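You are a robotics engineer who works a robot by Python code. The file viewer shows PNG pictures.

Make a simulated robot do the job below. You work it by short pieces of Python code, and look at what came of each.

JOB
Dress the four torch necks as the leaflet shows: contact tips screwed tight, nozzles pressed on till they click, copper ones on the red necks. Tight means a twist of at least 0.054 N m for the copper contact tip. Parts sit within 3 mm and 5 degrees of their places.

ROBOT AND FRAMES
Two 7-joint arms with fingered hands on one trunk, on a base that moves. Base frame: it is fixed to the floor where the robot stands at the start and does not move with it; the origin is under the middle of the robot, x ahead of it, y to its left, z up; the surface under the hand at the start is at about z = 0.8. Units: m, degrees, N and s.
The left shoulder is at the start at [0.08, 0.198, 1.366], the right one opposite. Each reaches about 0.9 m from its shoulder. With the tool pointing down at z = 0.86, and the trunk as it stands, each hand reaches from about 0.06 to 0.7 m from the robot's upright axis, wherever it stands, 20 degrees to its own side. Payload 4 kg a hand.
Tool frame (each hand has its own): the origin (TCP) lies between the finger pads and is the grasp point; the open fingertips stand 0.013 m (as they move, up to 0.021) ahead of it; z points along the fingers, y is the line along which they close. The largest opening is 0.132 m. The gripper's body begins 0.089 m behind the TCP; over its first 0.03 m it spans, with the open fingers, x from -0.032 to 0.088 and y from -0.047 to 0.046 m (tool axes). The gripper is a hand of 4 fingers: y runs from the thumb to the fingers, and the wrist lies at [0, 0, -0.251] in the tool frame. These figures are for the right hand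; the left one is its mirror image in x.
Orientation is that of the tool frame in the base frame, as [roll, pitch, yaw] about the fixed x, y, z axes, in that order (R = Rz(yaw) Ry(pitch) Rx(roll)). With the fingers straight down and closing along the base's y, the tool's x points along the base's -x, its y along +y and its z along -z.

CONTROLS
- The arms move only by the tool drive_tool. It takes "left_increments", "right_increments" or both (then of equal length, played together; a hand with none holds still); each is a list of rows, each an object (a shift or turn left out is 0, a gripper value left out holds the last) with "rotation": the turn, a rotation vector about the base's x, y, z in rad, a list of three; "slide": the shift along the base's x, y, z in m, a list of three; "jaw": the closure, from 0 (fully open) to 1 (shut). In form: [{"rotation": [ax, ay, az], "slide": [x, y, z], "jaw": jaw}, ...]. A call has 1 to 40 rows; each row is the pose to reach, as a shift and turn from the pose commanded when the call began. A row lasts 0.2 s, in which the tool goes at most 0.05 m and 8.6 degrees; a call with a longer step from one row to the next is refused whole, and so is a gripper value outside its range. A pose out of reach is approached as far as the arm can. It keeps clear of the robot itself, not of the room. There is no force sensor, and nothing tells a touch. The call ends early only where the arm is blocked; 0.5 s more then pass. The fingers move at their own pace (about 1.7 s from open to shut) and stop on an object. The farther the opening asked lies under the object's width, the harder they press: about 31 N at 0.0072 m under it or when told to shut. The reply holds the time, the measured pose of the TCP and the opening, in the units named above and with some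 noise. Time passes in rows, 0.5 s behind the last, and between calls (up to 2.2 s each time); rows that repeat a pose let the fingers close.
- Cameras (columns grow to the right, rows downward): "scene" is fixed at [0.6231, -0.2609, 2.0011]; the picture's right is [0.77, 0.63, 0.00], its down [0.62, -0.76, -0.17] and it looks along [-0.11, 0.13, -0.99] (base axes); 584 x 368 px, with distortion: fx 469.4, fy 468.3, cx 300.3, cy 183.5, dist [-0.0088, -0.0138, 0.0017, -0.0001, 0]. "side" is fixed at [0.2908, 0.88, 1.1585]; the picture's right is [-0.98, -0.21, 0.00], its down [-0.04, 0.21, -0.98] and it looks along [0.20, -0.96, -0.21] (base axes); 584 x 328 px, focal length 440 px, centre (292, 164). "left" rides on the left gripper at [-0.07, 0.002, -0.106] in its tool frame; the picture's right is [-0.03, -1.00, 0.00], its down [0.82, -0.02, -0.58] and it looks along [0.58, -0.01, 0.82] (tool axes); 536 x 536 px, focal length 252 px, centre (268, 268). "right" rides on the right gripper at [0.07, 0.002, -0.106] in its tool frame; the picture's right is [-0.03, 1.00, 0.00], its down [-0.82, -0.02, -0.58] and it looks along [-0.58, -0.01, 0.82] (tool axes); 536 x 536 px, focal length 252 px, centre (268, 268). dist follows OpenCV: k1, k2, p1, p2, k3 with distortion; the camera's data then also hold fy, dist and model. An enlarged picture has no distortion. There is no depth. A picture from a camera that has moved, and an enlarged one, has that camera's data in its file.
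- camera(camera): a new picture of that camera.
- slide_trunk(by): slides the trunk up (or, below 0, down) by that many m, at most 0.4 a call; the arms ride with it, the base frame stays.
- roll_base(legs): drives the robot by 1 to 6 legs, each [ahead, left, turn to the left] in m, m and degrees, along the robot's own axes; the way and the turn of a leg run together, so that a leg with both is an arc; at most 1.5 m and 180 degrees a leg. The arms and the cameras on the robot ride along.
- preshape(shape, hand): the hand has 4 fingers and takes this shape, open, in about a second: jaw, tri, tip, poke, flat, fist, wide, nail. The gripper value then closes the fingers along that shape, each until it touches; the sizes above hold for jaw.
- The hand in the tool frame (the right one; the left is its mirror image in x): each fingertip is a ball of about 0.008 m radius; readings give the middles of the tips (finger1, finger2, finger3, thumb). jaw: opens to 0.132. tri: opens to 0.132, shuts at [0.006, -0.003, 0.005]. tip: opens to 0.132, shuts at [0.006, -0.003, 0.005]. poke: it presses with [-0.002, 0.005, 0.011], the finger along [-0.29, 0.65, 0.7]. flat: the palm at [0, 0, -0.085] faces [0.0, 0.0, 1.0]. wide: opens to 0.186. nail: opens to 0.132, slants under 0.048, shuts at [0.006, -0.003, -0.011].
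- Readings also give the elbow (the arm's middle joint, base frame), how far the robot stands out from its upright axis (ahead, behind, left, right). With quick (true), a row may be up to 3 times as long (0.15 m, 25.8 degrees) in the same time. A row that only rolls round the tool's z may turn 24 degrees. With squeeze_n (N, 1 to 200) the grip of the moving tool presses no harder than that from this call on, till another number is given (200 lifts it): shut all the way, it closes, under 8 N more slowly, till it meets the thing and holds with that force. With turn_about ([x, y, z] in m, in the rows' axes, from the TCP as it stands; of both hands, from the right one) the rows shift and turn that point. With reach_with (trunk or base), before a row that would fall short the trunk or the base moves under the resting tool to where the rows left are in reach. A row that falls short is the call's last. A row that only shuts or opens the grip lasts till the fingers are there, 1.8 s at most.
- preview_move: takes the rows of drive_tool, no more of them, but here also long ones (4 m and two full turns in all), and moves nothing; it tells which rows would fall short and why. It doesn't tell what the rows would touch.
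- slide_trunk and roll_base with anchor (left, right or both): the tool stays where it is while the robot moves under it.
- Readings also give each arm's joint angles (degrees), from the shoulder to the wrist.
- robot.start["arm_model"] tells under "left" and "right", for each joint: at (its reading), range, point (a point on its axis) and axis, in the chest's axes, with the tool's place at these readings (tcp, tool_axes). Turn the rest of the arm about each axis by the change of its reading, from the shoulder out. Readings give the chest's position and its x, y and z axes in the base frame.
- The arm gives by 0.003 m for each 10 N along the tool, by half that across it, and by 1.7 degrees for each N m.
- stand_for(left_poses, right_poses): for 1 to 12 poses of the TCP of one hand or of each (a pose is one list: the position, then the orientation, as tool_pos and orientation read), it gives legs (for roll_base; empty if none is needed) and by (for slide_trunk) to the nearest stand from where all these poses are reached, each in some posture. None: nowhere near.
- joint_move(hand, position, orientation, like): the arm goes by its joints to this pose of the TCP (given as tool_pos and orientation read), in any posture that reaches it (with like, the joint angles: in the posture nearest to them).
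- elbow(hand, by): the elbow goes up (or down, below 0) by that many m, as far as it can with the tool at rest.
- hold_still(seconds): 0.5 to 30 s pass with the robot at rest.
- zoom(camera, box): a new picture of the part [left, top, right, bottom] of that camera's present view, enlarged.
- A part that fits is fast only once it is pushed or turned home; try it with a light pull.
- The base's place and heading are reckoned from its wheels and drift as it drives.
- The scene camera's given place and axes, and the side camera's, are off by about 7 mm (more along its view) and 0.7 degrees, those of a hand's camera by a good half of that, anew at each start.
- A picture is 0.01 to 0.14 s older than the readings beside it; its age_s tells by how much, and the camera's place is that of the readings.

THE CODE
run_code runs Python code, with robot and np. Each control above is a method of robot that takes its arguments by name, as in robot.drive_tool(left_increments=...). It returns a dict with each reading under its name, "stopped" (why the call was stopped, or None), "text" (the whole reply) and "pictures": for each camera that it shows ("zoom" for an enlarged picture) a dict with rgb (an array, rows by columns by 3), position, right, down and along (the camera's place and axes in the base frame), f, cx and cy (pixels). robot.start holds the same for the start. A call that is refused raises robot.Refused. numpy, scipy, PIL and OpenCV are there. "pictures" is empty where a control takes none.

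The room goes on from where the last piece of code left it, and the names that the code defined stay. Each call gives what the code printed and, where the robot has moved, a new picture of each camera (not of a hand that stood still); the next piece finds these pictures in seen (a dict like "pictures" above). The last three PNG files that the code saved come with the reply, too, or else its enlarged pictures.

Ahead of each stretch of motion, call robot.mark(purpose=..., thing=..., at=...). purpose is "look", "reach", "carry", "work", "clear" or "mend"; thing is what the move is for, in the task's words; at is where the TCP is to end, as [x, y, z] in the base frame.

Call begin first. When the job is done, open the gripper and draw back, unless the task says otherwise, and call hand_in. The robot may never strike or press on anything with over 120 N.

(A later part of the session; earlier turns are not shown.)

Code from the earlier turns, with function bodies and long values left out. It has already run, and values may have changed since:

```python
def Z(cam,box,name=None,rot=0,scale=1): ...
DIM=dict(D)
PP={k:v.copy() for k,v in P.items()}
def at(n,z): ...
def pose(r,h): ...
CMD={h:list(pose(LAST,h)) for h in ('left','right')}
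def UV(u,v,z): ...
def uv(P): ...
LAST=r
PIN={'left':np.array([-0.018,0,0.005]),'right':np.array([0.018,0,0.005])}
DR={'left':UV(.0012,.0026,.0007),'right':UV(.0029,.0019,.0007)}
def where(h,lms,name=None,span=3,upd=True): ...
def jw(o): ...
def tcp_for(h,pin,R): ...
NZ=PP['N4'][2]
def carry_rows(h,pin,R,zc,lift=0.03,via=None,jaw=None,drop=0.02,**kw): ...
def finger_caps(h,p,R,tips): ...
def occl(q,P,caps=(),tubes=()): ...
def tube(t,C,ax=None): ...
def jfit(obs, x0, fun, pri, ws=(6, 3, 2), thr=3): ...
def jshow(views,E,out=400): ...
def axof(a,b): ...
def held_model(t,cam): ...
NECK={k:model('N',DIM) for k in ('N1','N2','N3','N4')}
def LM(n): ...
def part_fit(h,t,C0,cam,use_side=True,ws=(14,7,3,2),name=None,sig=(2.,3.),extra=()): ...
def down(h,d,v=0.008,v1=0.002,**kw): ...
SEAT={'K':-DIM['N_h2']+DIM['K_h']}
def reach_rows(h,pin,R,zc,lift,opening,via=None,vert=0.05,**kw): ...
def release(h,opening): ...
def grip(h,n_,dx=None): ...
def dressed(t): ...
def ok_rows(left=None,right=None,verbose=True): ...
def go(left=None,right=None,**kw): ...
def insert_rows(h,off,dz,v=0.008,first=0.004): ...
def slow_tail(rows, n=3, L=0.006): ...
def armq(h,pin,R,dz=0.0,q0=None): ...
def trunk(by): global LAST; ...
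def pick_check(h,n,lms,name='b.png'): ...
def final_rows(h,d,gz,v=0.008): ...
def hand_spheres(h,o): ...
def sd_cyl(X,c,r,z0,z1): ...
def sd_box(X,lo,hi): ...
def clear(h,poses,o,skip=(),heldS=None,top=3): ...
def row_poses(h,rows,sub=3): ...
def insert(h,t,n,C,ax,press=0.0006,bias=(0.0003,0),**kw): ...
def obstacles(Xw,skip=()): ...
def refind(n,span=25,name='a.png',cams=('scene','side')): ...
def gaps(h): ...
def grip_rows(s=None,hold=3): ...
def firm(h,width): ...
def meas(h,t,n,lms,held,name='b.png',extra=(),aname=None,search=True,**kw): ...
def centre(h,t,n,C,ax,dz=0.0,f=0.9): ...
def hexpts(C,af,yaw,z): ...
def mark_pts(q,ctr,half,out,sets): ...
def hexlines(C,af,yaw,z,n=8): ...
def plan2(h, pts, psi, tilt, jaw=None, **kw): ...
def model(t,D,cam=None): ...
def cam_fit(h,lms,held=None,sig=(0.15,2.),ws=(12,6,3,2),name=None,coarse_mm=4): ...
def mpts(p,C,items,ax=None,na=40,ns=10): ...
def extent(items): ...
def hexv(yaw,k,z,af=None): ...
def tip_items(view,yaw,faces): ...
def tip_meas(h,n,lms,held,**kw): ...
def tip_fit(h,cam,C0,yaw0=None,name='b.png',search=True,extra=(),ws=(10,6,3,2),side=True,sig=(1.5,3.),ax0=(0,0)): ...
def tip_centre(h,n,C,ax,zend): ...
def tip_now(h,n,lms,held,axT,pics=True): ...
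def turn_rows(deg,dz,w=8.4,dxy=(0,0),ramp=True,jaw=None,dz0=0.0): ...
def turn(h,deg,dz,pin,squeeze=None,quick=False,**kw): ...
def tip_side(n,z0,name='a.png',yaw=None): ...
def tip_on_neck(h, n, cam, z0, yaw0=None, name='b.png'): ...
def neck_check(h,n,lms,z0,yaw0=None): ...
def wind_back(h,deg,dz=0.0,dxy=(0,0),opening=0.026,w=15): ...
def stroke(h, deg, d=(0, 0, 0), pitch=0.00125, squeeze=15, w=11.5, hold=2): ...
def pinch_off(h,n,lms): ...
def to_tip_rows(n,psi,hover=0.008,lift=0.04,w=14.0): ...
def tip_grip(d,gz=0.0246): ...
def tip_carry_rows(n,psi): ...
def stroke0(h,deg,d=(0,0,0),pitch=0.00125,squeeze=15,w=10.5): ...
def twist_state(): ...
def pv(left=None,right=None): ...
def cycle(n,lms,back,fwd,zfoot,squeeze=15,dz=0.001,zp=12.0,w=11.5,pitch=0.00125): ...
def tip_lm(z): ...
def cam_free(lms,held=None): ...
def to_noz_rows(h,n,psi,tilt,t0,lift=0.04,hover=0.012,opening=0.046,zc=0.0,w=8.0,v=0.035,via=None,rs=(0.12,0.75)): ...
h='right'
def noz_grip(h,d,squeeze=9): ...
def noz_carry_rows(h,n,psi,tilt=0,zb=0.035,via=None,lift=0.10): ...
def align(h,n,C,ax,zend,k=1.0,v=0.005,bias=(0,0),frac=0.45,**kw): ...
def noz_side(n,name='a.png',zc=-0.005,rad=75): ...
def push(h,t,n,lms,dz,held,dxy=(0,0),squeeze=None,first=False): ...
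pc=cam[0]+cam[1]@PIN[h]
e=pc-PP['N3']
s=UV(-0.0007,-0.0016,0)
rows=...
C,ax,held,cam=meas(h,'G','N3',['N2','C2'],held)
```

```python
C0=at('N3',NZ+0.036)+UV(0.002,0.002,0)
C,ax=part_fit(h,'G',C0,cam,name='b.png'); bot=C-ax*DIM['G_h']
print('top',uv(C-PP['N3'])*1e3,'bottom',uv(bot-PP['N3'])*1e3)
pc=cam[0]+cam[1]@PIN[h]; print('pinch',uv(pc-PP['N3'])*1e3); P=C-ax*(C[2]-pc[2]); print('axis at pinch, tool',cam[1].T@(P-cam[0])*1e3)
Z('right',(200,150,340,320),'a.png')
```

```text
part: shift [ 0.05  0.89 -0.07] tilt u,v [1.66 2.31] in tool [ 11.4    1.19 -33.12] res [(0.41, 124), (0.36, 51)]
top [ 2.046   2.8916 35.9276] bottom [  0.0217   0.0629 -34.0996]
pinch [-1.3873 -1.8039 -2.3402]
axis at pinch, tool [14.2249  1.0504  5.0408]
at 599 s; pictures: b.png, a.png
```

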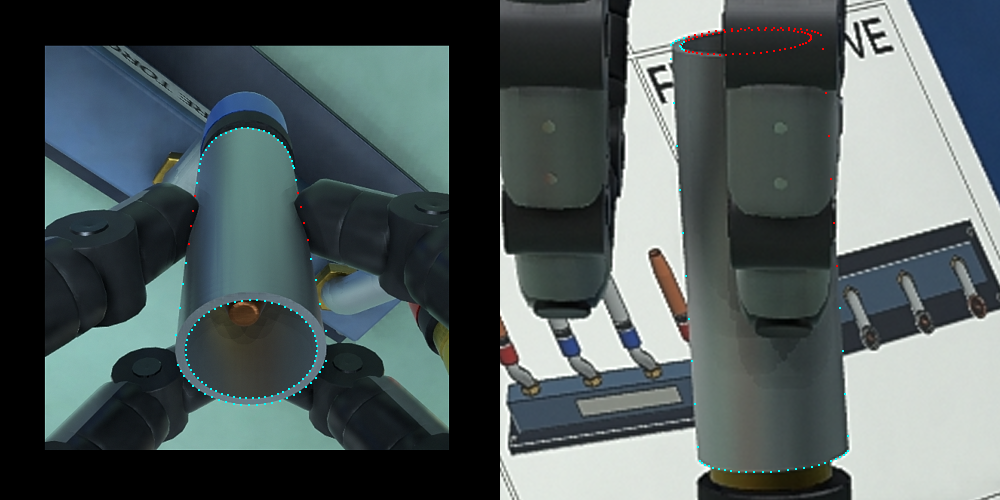

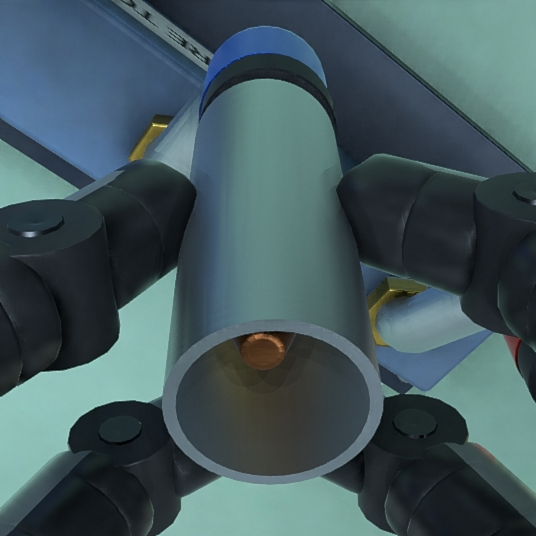

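```python
robot.mark(purpose='mend',thing='grey nozzle on the second blue neck',at=[float(x) for x in CMD[h][0]+[0,0,0.012]])
s=UV(0.0015,0.0027,0.013)
rows=[{'slide':[0,0,0.0025]},{'slide':[0,0,0.0045]},{'slide':[0,0,0.0045],'jaw':jw(0.036)}]+[{'slide':(np.array([0,0,0.0045])*(1-a)+s*a).tolist()} for a in (0.3,0.7,0.93,1.0)]
r=go(right=rows); print(gaps(h))
cam=cam_fit(h,['N3','N2','C2'],('G',cam[1].T@(C-cam[0]-s+[0,0,0.0045])))
C,ax=part_fit(h,'G',C,cam,name='b.png'); bot=C-ax*DIM['G_h']
print('top',uv(C-PP['N3'])*1e3,'bottom',uv(bot-PP['N3'])*1e3)
pc=cam[0]+cam[1]@PIN[h]; print('pinch',uv(pc-PP['N3'])*1e3); P=C-ax*(C[2]-pc[2]); print('axis at pinch, tool',cam[1].T@(P-cam[0])*1e3)
```

```text
t 601.3 stopped: None
right uvz [0.501  0.2284 0.9805] err mm [-0.2956  0.413   0.0781] rot err [-0.01  0.21  0.09] w 0.0356 
  q [-43.5, -32.1, 64.7, 76.2, 127.5, 136.7, 43.7] 
  tips [[0.0185, 0.0264, 0.0049], [-0.0183, 0.0254, 0.0052], [-0.0179, -0.0264, 0.0052], [0.0196, -0.026, 0.0059]]
trunk [-0.84, 0.0]
(np.float64(36.4), np.float64(35.8))
right map-reading [1.27 2.4  1.11] map-cmd [0.98 2.81 1.18] rot [ 0.02 -0.12  0.03] res [(0.63, 43), (0.4, 44), (0.05, 15)]
part: shift [ 0.19 -0.28 -0.06] tilt u,v [1.8  2.09] in tool [ 15.32  -0.4  -24.77] res [(0.51, 132), (0.22, 38)]
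top [ 2.2356  2.6098 35.865 ] bottom [  0.0302   0.0612 -34.1675]
pinch [0.7404 1.5025 6.0348]
axis at pinch, tool [17.5463 -0.325   4.9818]
at 601 s; pictures: scene, right, side, b.png
```

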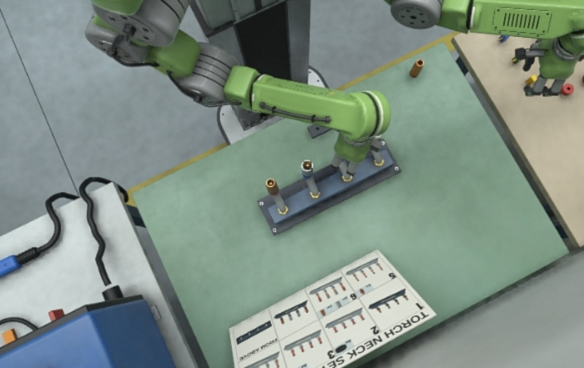

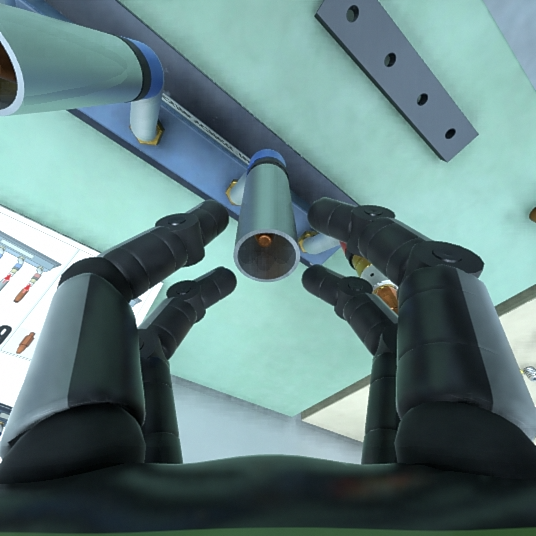

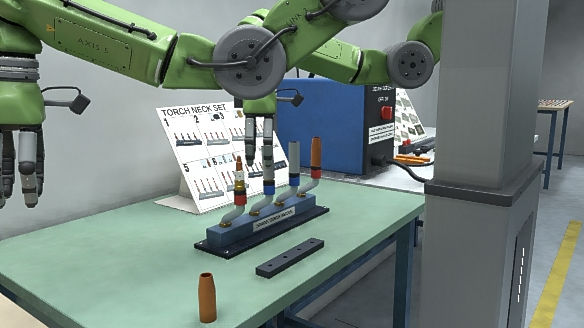

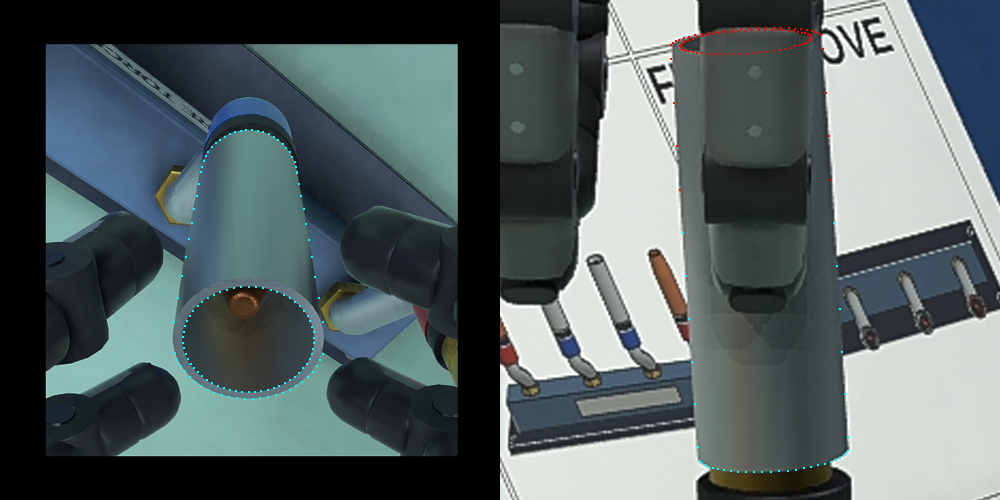

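```python
s0=UV(0.0003,0.0001,0); s1=s0+UV(-0.00125,-0.0015,0)
rows=[{'slide':s0.tolist(),'jaw':1.0}]*5+[{'slide':(s0+(s1-s0)*a).tolist()} for a in (0.35,0.75,1.0)]
r=go(right=rows,squeeze_n=22); print(gaps(h))
def nmeas(h,t,n,lms,C):
    cam=cam_fit(h,[n]+lms,(t,pose(LAST,h)[1].T@(C-pose(LAST,h)[0]-DR[h])))
    C,ax=part_fit(h,t,C,cam,name='b.png'); bot=C-ax*DIM['G_h']; pc=cam[0]+cam[1]@PIN[h]; P=C-ax*(C[2]-pc[2])
    print('  top',(uv(C-PP[n])*1e3).round(2),'bottom',(uv(bot-PP[n])*1e3).round(2),'over seat',round((C[2]-NZ-SEAT[t])*1e3,2),'pinch',(uv(pc-PP[n])*1e3).round(2),'axis in tool',(cam[1].T@(P-cam[0])*1e3).round(1),'load',round(((cam[0]-CMD[h][0])[2]*1e3-1.3)/0.3,1),gaps(h))
    return C,ax,cam
C,ax,cam=nmeas(h,'G','N3',['N2','C2'],C-UV(0.001,0.0012,0))
```

```text
t 603.8 stopped: None
right uvz [0.5023 0.2268 0.9799] err mm [ 1.9444  0.2048 -0.5219] rot err [-0.13  0.28 -0.01] w 0.014 
  q [-43.2, -32.2, 64.5, 76.4, 127.6, 136.5, 43.5] 
  tips [[0.0178, 0.0193, 0.004], [-0.0176, 0.0052, 0.0037], [-0.0185, -0.0047, 0.0039], [0.0193, -0.0164, 0.005]]
trunk [-0.84, 0.0]
(np.float64(19.7), np.float64(-6.1))
right map-reading [0.92 2.64 1.24] map-cmd [2.87 2.85 0.72] rot [ 0.    0.05 -0.04] res [(0.67, 43), (0.48, 43), (0.1, 14)]
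part: shift [1.   1.28 0.16] tilt u,v [1.77 2.13] in tool [ 15.19   1.33 -25.39] res [(0.42, 125), (0.61, 37)]
  top [ 2.23  2.69 36.03] bottom [  0.07   0.09 -34.  ] over seat 4.33 pinch [1.69 0.12 5.59] axis in tool [17.4  1.4  5. ] load -1.9 (np.float64(19.7), np.float64(-6.1))
at 604 s; pictures: scene, right, side, b.png
```

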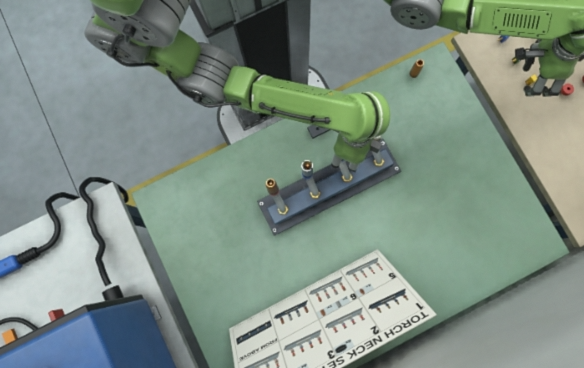

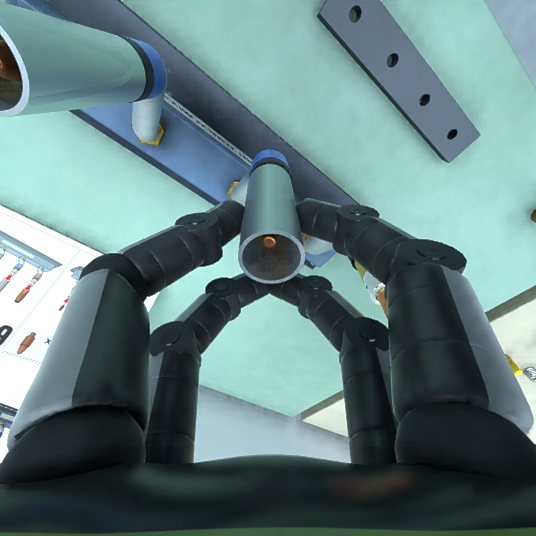

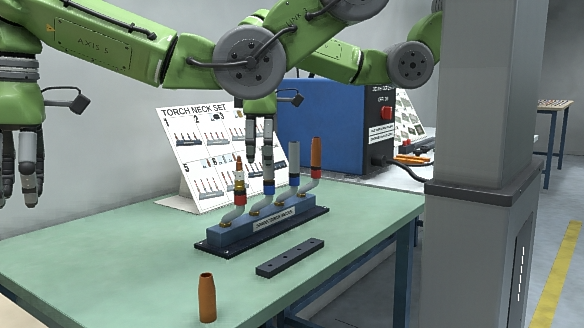

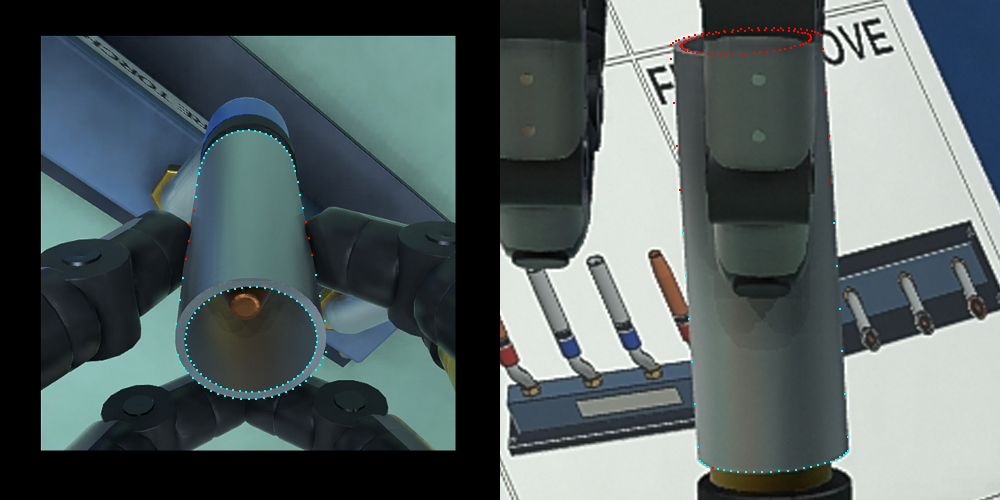

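```python
robot.mark(purpose='work',thing='grey nozzle on the second blue neck',at=[float(x) for x in CMD[h][0]-[0,0,0.005]])
s=UV(-0.0011,-0.0011,0)
rows=[{'slide':[s[0]*a,s[1]*a,-z*1e-3]} for a,z in ((0.5,0),(0.9,0.2),(1,1),(1,2.5),(1,4),(1,5))]
r=go(right=rows)
C,ax,cam=nmeas(h,'G','N3',['N2','C2'],C-UV(0.0008,0.001,0))
```

```text
t 605.4 stopped: None
right uvz [0.5003 0.2256 0.9786] err mm [1.0801 0.0713 3.1781] rot err [-0.2   0.16  0.08] w 0.0146 
  q [-43.1, -32.3, 64.3, 76.6, 127.8, 136.3, 43.6] 
  tips [[0.0178, 0.0193, 0.004], [-0.0176, 0.0052, 0.0037], [-0.0179, -0.0061, 0.0023], [0.0193, -0.016, 0.0051]]
trunk [-0.84, 0.0]
right map-reading [1.42 2.67 1.47] map-cmd [2.5  2.74 4.65] rot [-0.02  0.04  0.09] res [(0.57, 42), (0.41, 42), (0.19, 14)]
part: shift [-0.81 -0.48  0.28] tilt u,v [0.52 0.94] in tool [ 15.38   1.16 -26.78] res [(0.46, 125), (0.41, 38)]
  top [ 0.63  1.21 36.31] bottom [ -0.01   0.06 -33.8 ] over seat 4.61 pinch [ 0.23 -1.08  4.48] axis in tool [16.8  1.3  5. ] load 11.2 (np.float64(19.3), np.float64(-4.7))
at 605 s; pictures: scene, side, b.png
```

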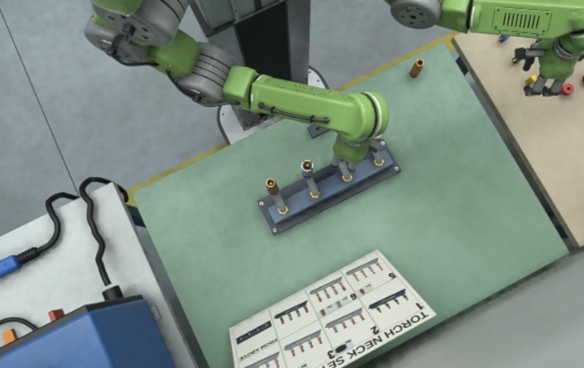

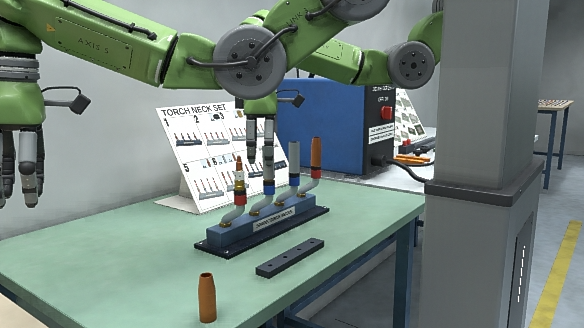

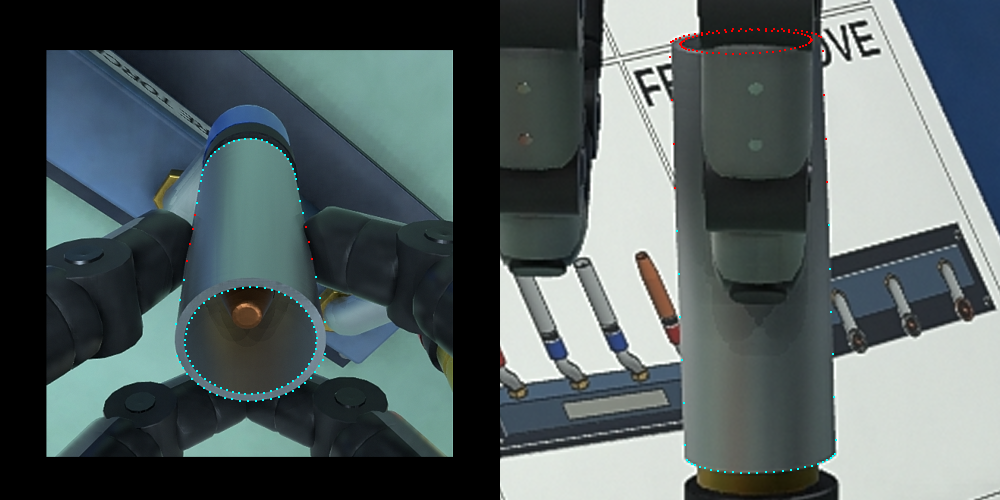

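```python
s=UV(0.0,-0.0001,0)
rows=[{'slide':[s[0],s[1],-z*1e-3]} for z in (1.6,3.4,5.2,6.6,7.5)]
r=go(right=rows)
q=noz_side('N3',zc=-0.015,rad=110)
C,ax,cam=nmeas(h,'G','N3',['N2','C2'],at('N3',NZ+0.032))
```

```text
t 606.7 stopped: None
right uvz [0.4973 0.2257 0.9728] err mm [-1.9579  0.3151  4.8781] rot err [-0.15  0.38  0.09] w 0.0155 
  q [-43.2, -32.0, 62.9, 76.8, 128.6, 135.3, 44.4] 
  tips [[0.0181, 0.0168, 0.0029], [-0.0176, 0.0052, 0.0037], [-0.0179, -0.0061, 0.0023], [0.0188, -0.0163, 0.004]]
trunk [-0.84, 0.0]
right map-reading [2.14 1.45 1.45] map-cmd [0.18 1.77 6.33] rot [-0.02  0.01  0.12] res [(0.68, 41), (0.43, 43), (0.22, 11)]
part: shift [0.63 0.43 0.81] tilt u,v [-0.1  -0.26] in tool [ 13.41  -0.03 -28.97] res [(0.72, 45), (0.72, 31)]
  top [ 0.63  0.43 32.81] bottom [  0.75   0.74 -37.31] over seat 1.11 pinch [-2.12 -2.15 -1.27] axis in tool [14.1  0.4  5.1] load 16.8 (np.float64(17.1), np.float64(-4.7))
at 607 s; pictures: scene, right, side, a.png, b.png
```

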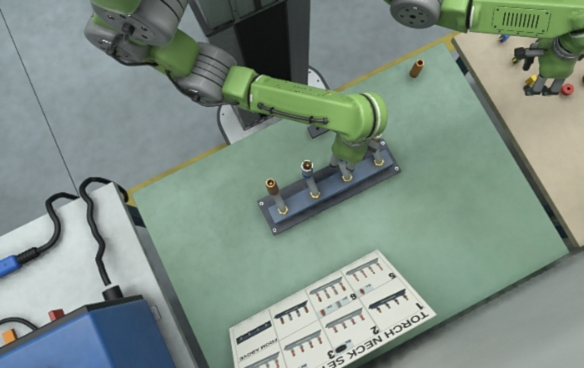

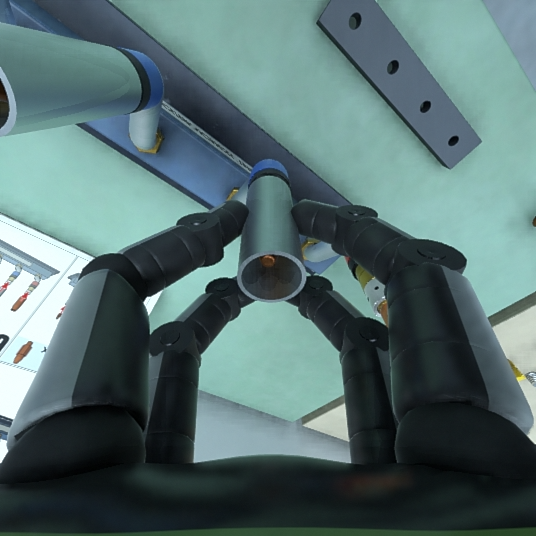

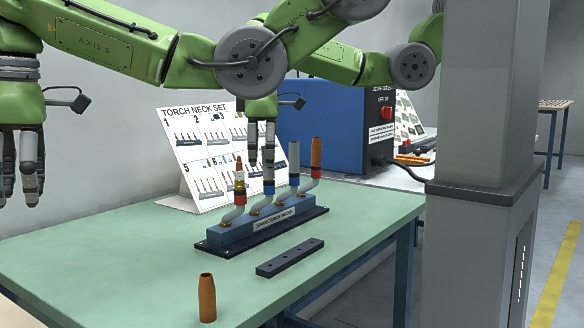

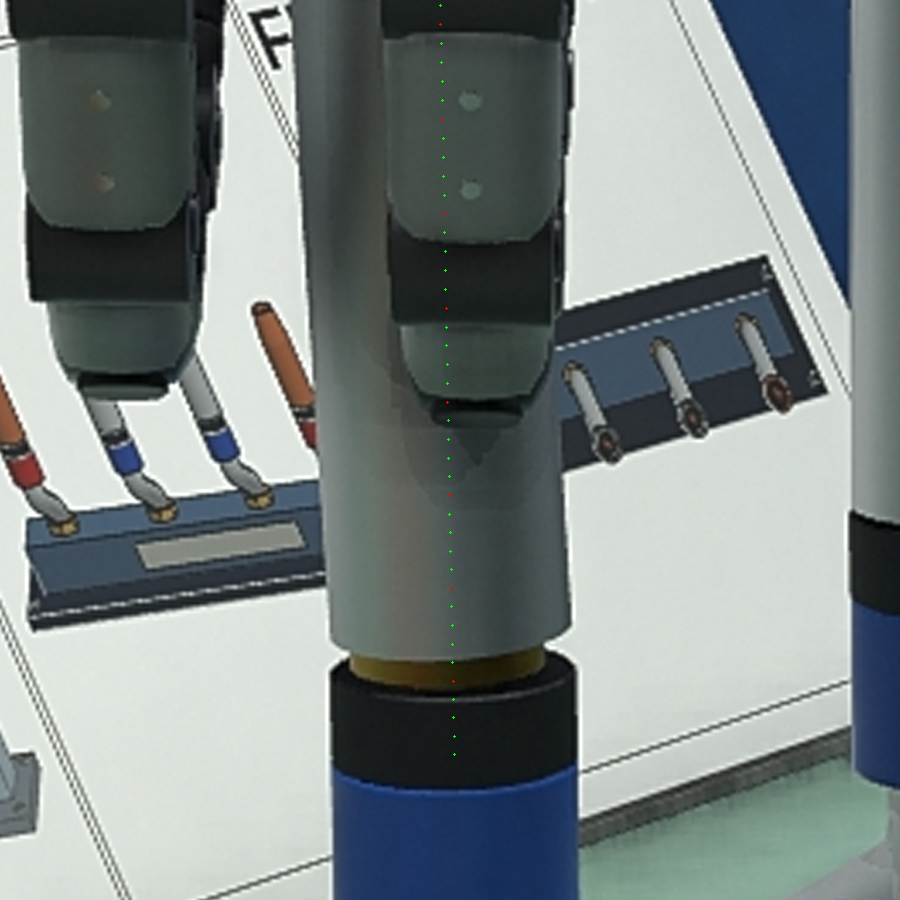

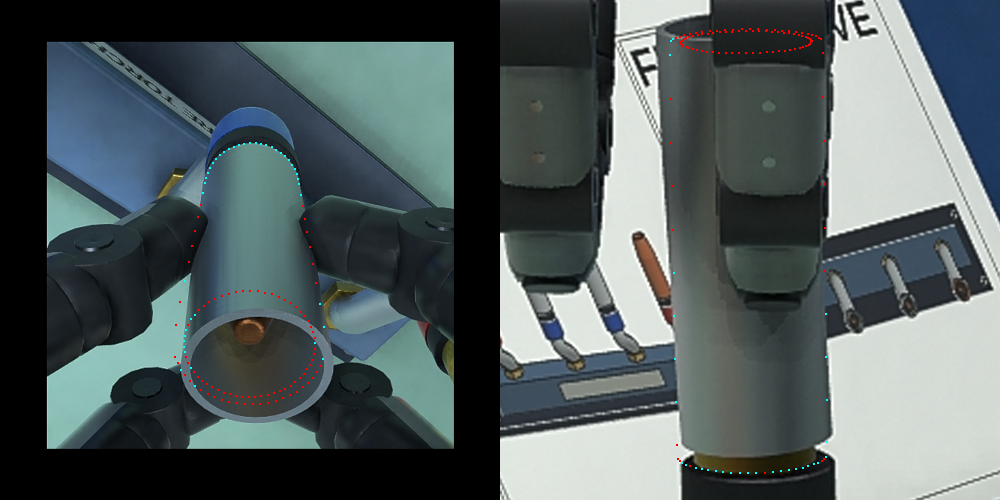

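```python
robot.mark(purpose='mend',thing='grey nozzle on the second blue neck',at=[float(x) for x in CMD[h][0]+UV(0.0026,0.0034,0.056)])
s=UV(0.0026,0.0034,0)
rows=[{'slide':[0,0,0.003]},{'slide':[0,0,0.005]},{'slide':[0,0,0.005],'jaw':jw(0.036)}]
for a,z in ((0.5,9),(1,19),(1,32),(1,44),(1,52),(1,56)): rows.append({'slide':[s[0]*a,s[1]*a,z*1e-3]})
rows.append(dict(rows[-1],jaw=jw(0.006)))
r=go(right=rows); print(gaps(h))
cam=cam_fit(h,['N3','N2','C2'],('G',np.array([0.018,0,0.02])))
C,ax=part_fit(h,'G',at('N3',NZ+0.036)+UV(0.002,0.0027,0),cam,name='b.png')
pc=cam[0]+cam[1]@PIN[h]; print('top',uv(C-PP['N3'])*1e3,'pinch',uv(pc-PP['N3'])*1e3)
q=noz_side('N3',zc=0.03,rad=90)
```

```text
t 611.0 stopped: None
right uvz [0.5028 0.2298 1.0226] err mm [ 0.9443  0.9865 -1.3219] rot err [-0.1   0.18  0.19] w 0.0053 
  q [-43.3, -34.5, 73.8, 74.0, 120.7, 145.8, 36.6] 
  tips [[0.0182, 0.0065, 0.0031], [-0.018, 0.0062, 0.0016], [-0.0181, -0.0063, 0.0028], [0.0172, -0.0064, 0.0031]]
trunk [-0.84, 0.0]
(np.float64(-3.1), np.float64(-3.5))
right map-reading [0.71 1.58 2.13] map-cmd [1.66 2.57 0.81] rot [-0.02 -0.15  0.12] res [(0.42, 41), (0.69, 44), (0.13, 40)]
part: shift [-0.3   0.2  -0.25] tilt u,v [1.44 2.25] in tool [18.08  1.02 18.38] res [(0.29, 65), (0.33, 129)]
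top [ 1.6979  2.9013 35.7486] pinch [ 1.9813  2.0564 49.1414]
at 611 s; pictures: scene, right, side, b.png, a.png
```

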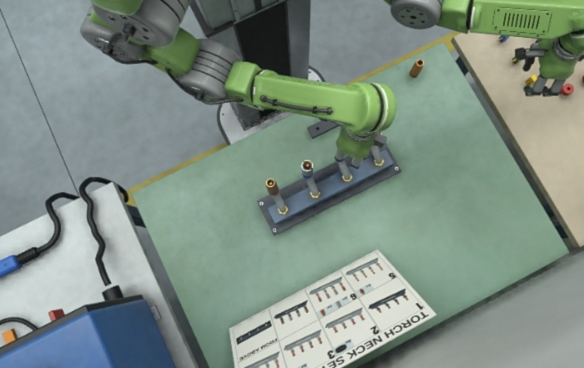

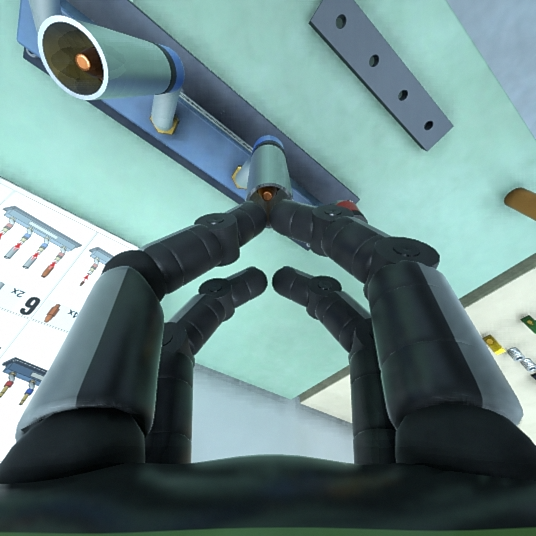

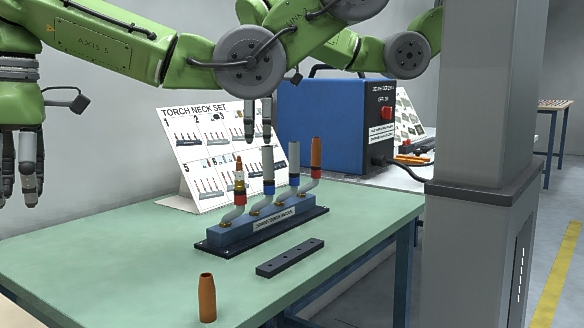

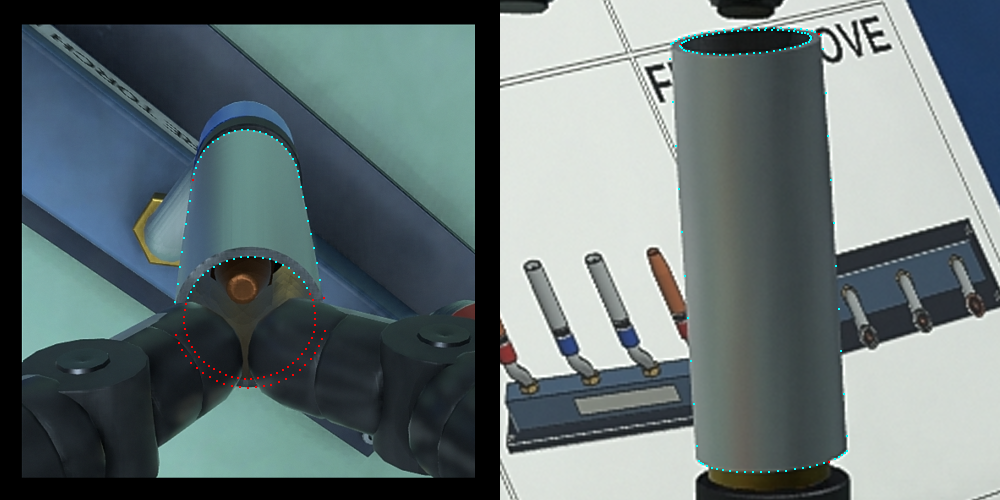

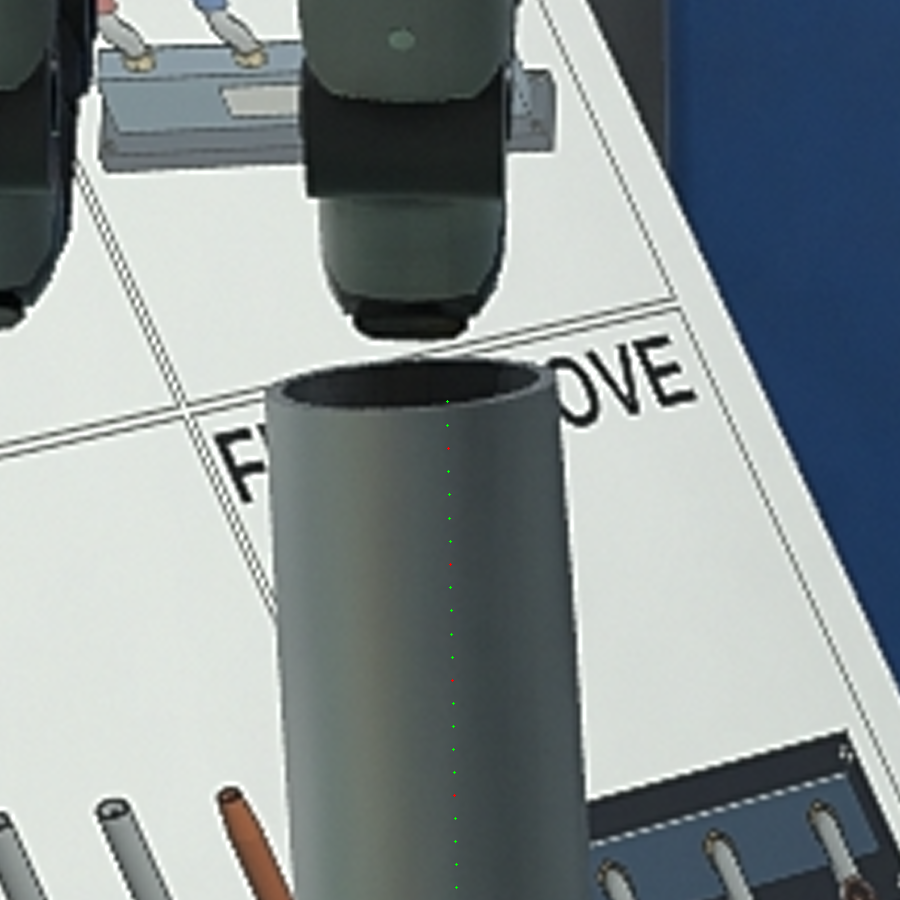

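```python
robot.mark(purpose='work',thing='grey nozzle on the second blue neck',at=[float(x) for x in CMD[h][0]-[0,0,0.012]])
s=UV(-0.0016,-0.0019,0); s0=UV(-0.0002,0.0004,0)
rows=[{'slide':(s0+(s-s0)*a-[0,0,z*1e-3]).tolist()} for a,z in ((0,1.5),(0,3.5),(0,5.5),(0.1,7.2),(0.4,8.6),(0.75,9.8),(1,10.8))]
r=go(right=rows); print(gaps(h),LAST['right_fingertips'])
def topmeas(C):
    cam=cam_fit(h,['N3','N2','C2'],('G',np.array([0.018,0,0.012])))
    C,ax=part_fit(h,'G',C,cam,name='b.png'); pc=cam[0]+cam[1]@PIN[h]
    print('top',(uv(C-PP['N3'])*1e3).round(2),'pinch',(uv(pc-PP['N3'])*1e3).round(2),'load',round(((cam[0]-CMD[h][0])[2]*1e3-1.3)/0.3,1)); return C,ax,cam
C,ax,cam=topmeas(C-UV(0.0005,0.001,0))
q=noz_side('N3',zc=0.0,rad=140)
```

```text
t 612.9 stopped: None
right uvz [0.5015 0.2272 1.0164] err mm [1.2976 0.3319 3.2781] rot err [-0.1   0.18  0.19] w 0.0065 
  q [-43.3, -34.5, 72.2, 75.0, 121.6, 144.6, 37.4] 
  tips [[0.0181, 0.0102, 0.0047], [-0.0181, 0.0111, 0.0052], [-0.0184, -0.0115, 0.005], [0.0188, -0.0108, 0.0057]]
trunk [-0.84, 0.0]
(np.float64(5.0), np.float64(6.6)) [[0.0181, 0.0102, 0.0047], [-0.0181, 0.0111, 0.0052], [-0.0184, -0.0115, 0.005], [0.0188, -0.0108, 0.0057]]
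right map-reading [0.43 2.51 2.08] map-cmd [1.72 2.84 5.36] rot [-0.02 -0.12  0.12] res [(0.46, 43), (0.76, 44), (0.11, 38)]
part: shift [-1.93 -0.13 -0.4 ] tilt u,v [-0.58  1.31] in tool [18.31  1.89 12.51] res [(0.27, 67), (0.33, 88)]
top [-0.73  1.77 35.35] pinch [ 0.45  0.42 42.89] load 13.5
at 613 s; pictures: scene, right, side, b.png, a.png
```

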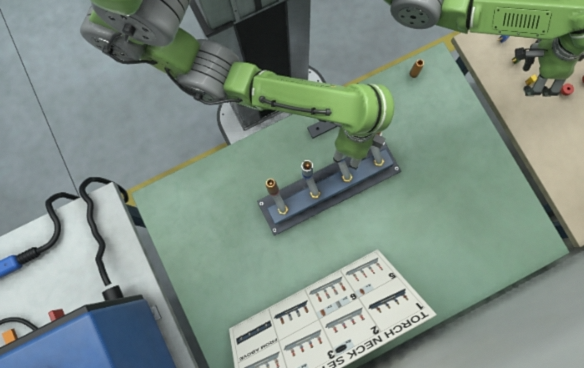

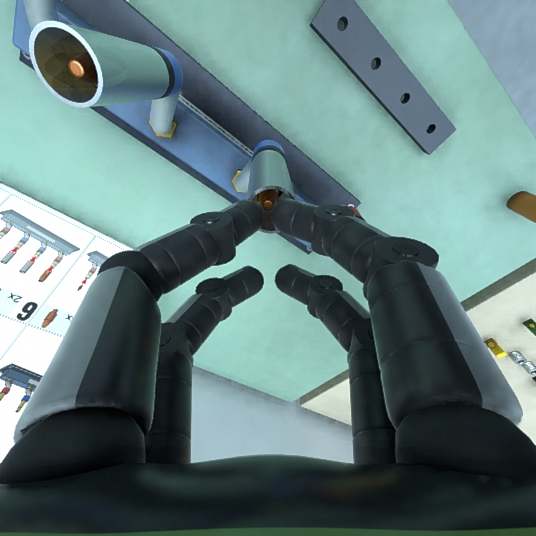

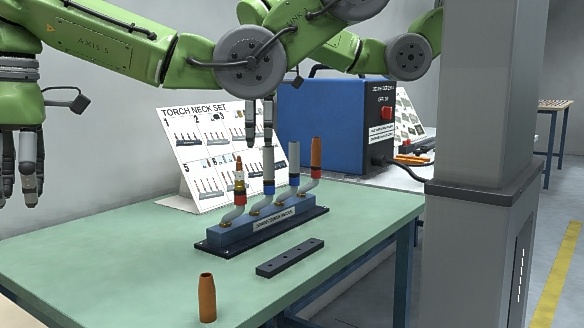

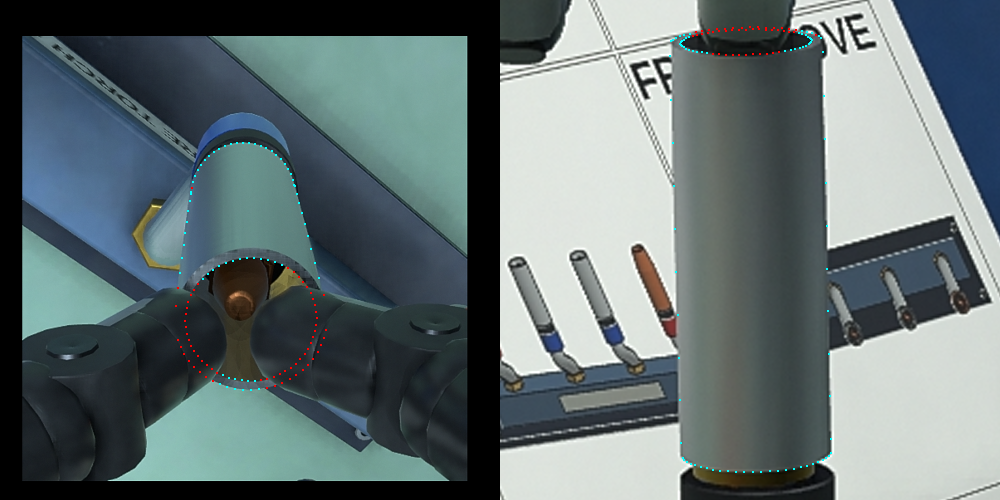

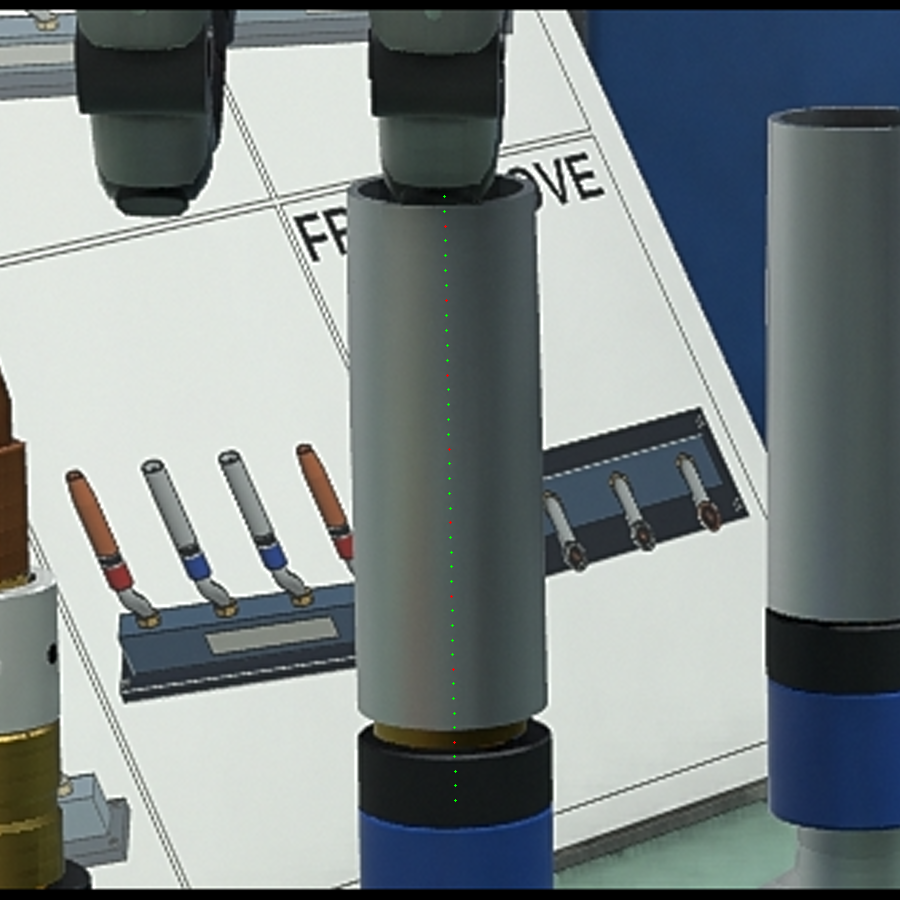

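```python
s=UV(0.0001,-0.0008,0)
rows=[{'slide':(s*a-[0,0,z*1e-3]).tolist()} for a,z in ((0.4,1.2),(0.8,2.6),(1,4),(1,5))]
r=go(right=rows); print(gaps(h))
q=noz_side('N3',zc=0.0,rad=140)
C,ax,cam=topmeas(at('N3',NZ+0.0325))
```

```text
t 614.2 stopped: None
right uvz [0.5018 0.2261 1.0127] err mm [ 1.5173 -0.0419  4.5781] rot err [-0.13  0.28  0.09] w 0.0046 
  q [-43.0, -33.9, 71.3, 75.0, 122.1, 144.0, 37.7] 
  tips [[0.0181, 0.0102, 0.0047], [-0.0181, 0.0111, 0.0052], [-0.0184, -0.0115, 0.005], [0.0173, -0.01, 0.0049]]
trunk [-0.84, 0.0]
(np.float64(4.2), np.float64(6.6))
right map-reading [1.29 2.45 2.26] map-cmd [2.81 2.41 6.83] rot [-0.03 -0.12  0.08] res [(0.47, 39), (0.65, 43), (0.1, 36)]
part: shift [ 0.21  0.73 -0.82] tilt u,v [0.18 0.37] in tool [18.38  2.17 12.68] res [(0.31, 67), (0.37, 84)]
top [ 0.21  0.73 31.68] pinch [ 1.62 -0.8  39.4 ] load 18.4
at 614 s; pictures: scene, right, side, a.png, b.png
```

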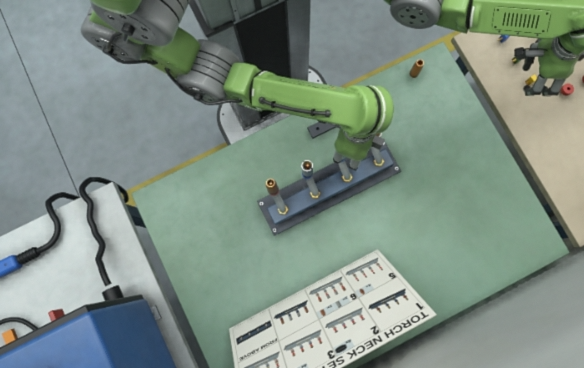

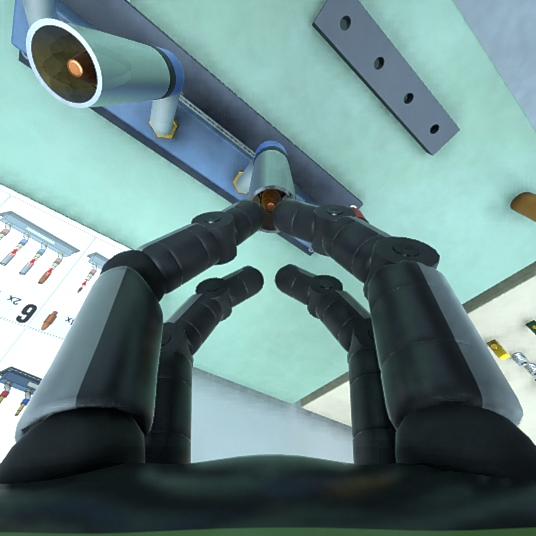

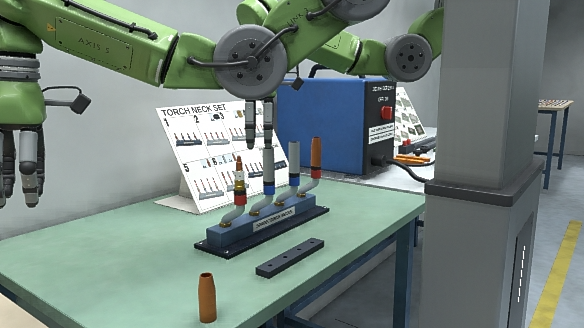

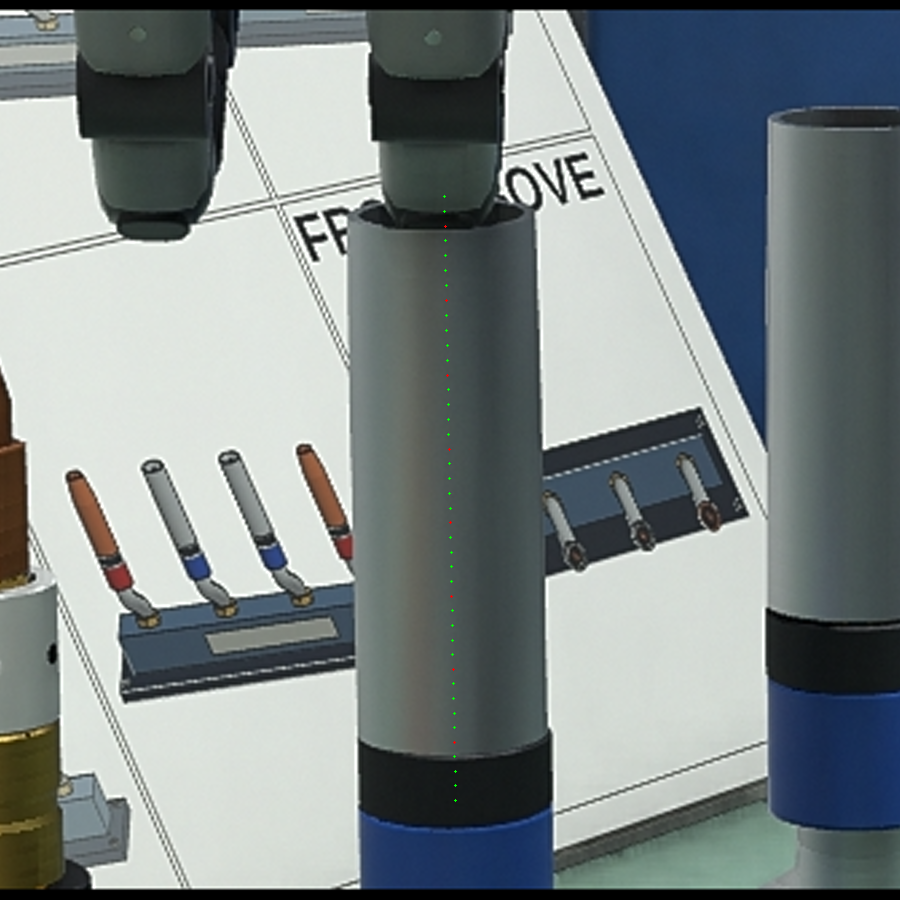

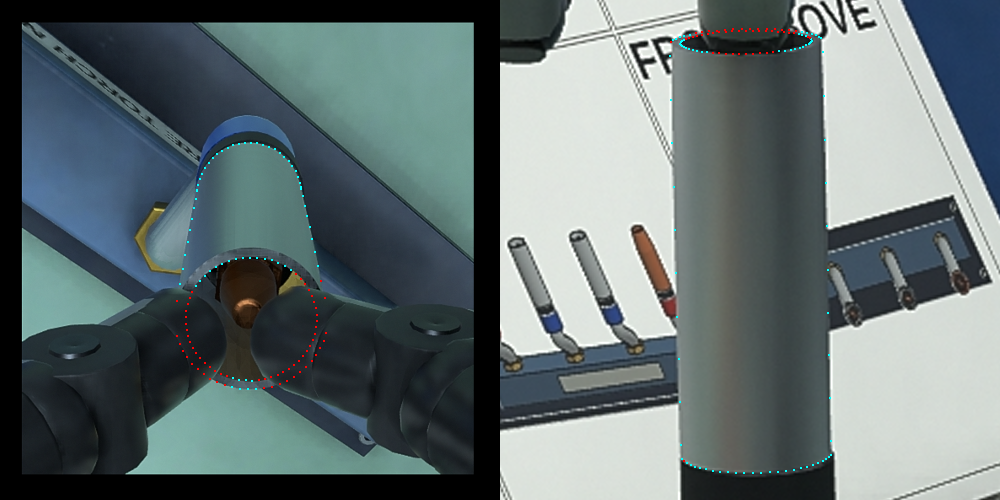

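```python
s=UV(0.0001,0.0011,0)
rows=[{'slide':(s*a+[0,0,z*1e-3]).tolist()} for a,z in ((0,3),(0.3,7.5),(0.7,10.5))]
rows+=[dict(rows[-1],jaw=jw(0.040))]
rows+=[{'slide':(s+[0,0,z*1e-3]).tolist()} for z in (8,2,-6,-13,-16.5,-17.5)]
r=go(right=rows,squeeze_n=12)
cam=cam_fit(h,['N3','N2','C2'],('G',np.array([0.018,0,-0.01]))); e=uv(cam[0]+cam[1]@PIN[h]-C)*1e3; print('pinch-top',e,gaps(h))
s=UV(-e[0]*0.7e-3,-e[1]*0.7e-3,0); assert np.abs(e[:2]).max()<3
rows=([{'slide':s.tolist()}] if np.linalg.norm(s)>5e-4 else [])
if not rows: s=s*0
rows+=[{'slide':s.tolist(),'jaw':1.0}]*5+[{'slide':(s+[0,0,z*1e-3]).tolist()} for z in (1.2,2.6,3.6,4.0)]
r=go(right=rows)
C,ax,cam=nmeas(h,'G','N3',['N2','C2'],C)
q=noz_side('N3',zc=0.0,rad=140)
```

```text
t 617.2 stopped: None
right uvz [0.4978 0.2263 0.9907] err mm [-2.6472 -0.9199  0.0781] rot err [-0.13  0.28 -0.01] w 0.0391 
  q [-43.5, -32.6, 65.7, 77.2, 125.3, 139.7, 41.6] 
  tips [[0.0174, 0.0282, 0.0053], [-0.0184, 0.0281, 0.0048], [-0.0178, -0.0267, 0.005], [0.0183, -0.0276, 0.0052]]
trunk [-0.84, 0.0]
right map-reading [2.86 3.77 1.56] map-cmd [0.21 2.85 1.64] rot [-0.05  0.02  0.02] res [(0.49, 38), (0.4, 43), (0.1, 25)]
pinch-top [ -1.0846   0.0182 -14.9871] (np.float64(39.8), np.float64(38.8))
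t 619.9 stopped: None
right uvz [0.5008 0.228  0.9923] err mm [-0.352   0.8278 -2.3219] rot err [-0.1   0.18  0.09] w 0.0155 
  q [-43.3, -32.4, 65.9, 77.0, 125.3, 139.8, 41.2] 
  tips [[0.0179, 0.018, 0.0052], [-0.0184, 0.0049, 0.0042], [-0.0178, -0.0059, 0.004], [0.0171, -0.0193, 0.0037]]
trunk [-0.84, 0.0]
right map-reading [1.63 1.92 1.04] map-cmd [ 1.28  2.75 -1.28] rot [-0.01 -0.03  0.06] res [(0.63, 42), (0.73, 44), (0.1, 24)]
part: shift [-0.09 -1.54  0.3 ] tilt u,v [ 0.1 -1. ] in tool [19.14 -0.78 -9.26] res [(0.42, 129), (0.27, 46)]
  top [ 0.12 -0.82 31.99] bottom [ -0.     0.41 -38.11] over seat 0.29 pinch [ 0.96  0.62 17.76] axis in tool [19.4 -0.4  5. ] load -8.6 (np.float64(21.3), np.float64(-5.2))
at 620 s; pictures: scene, right, side, b.png, a.png
```

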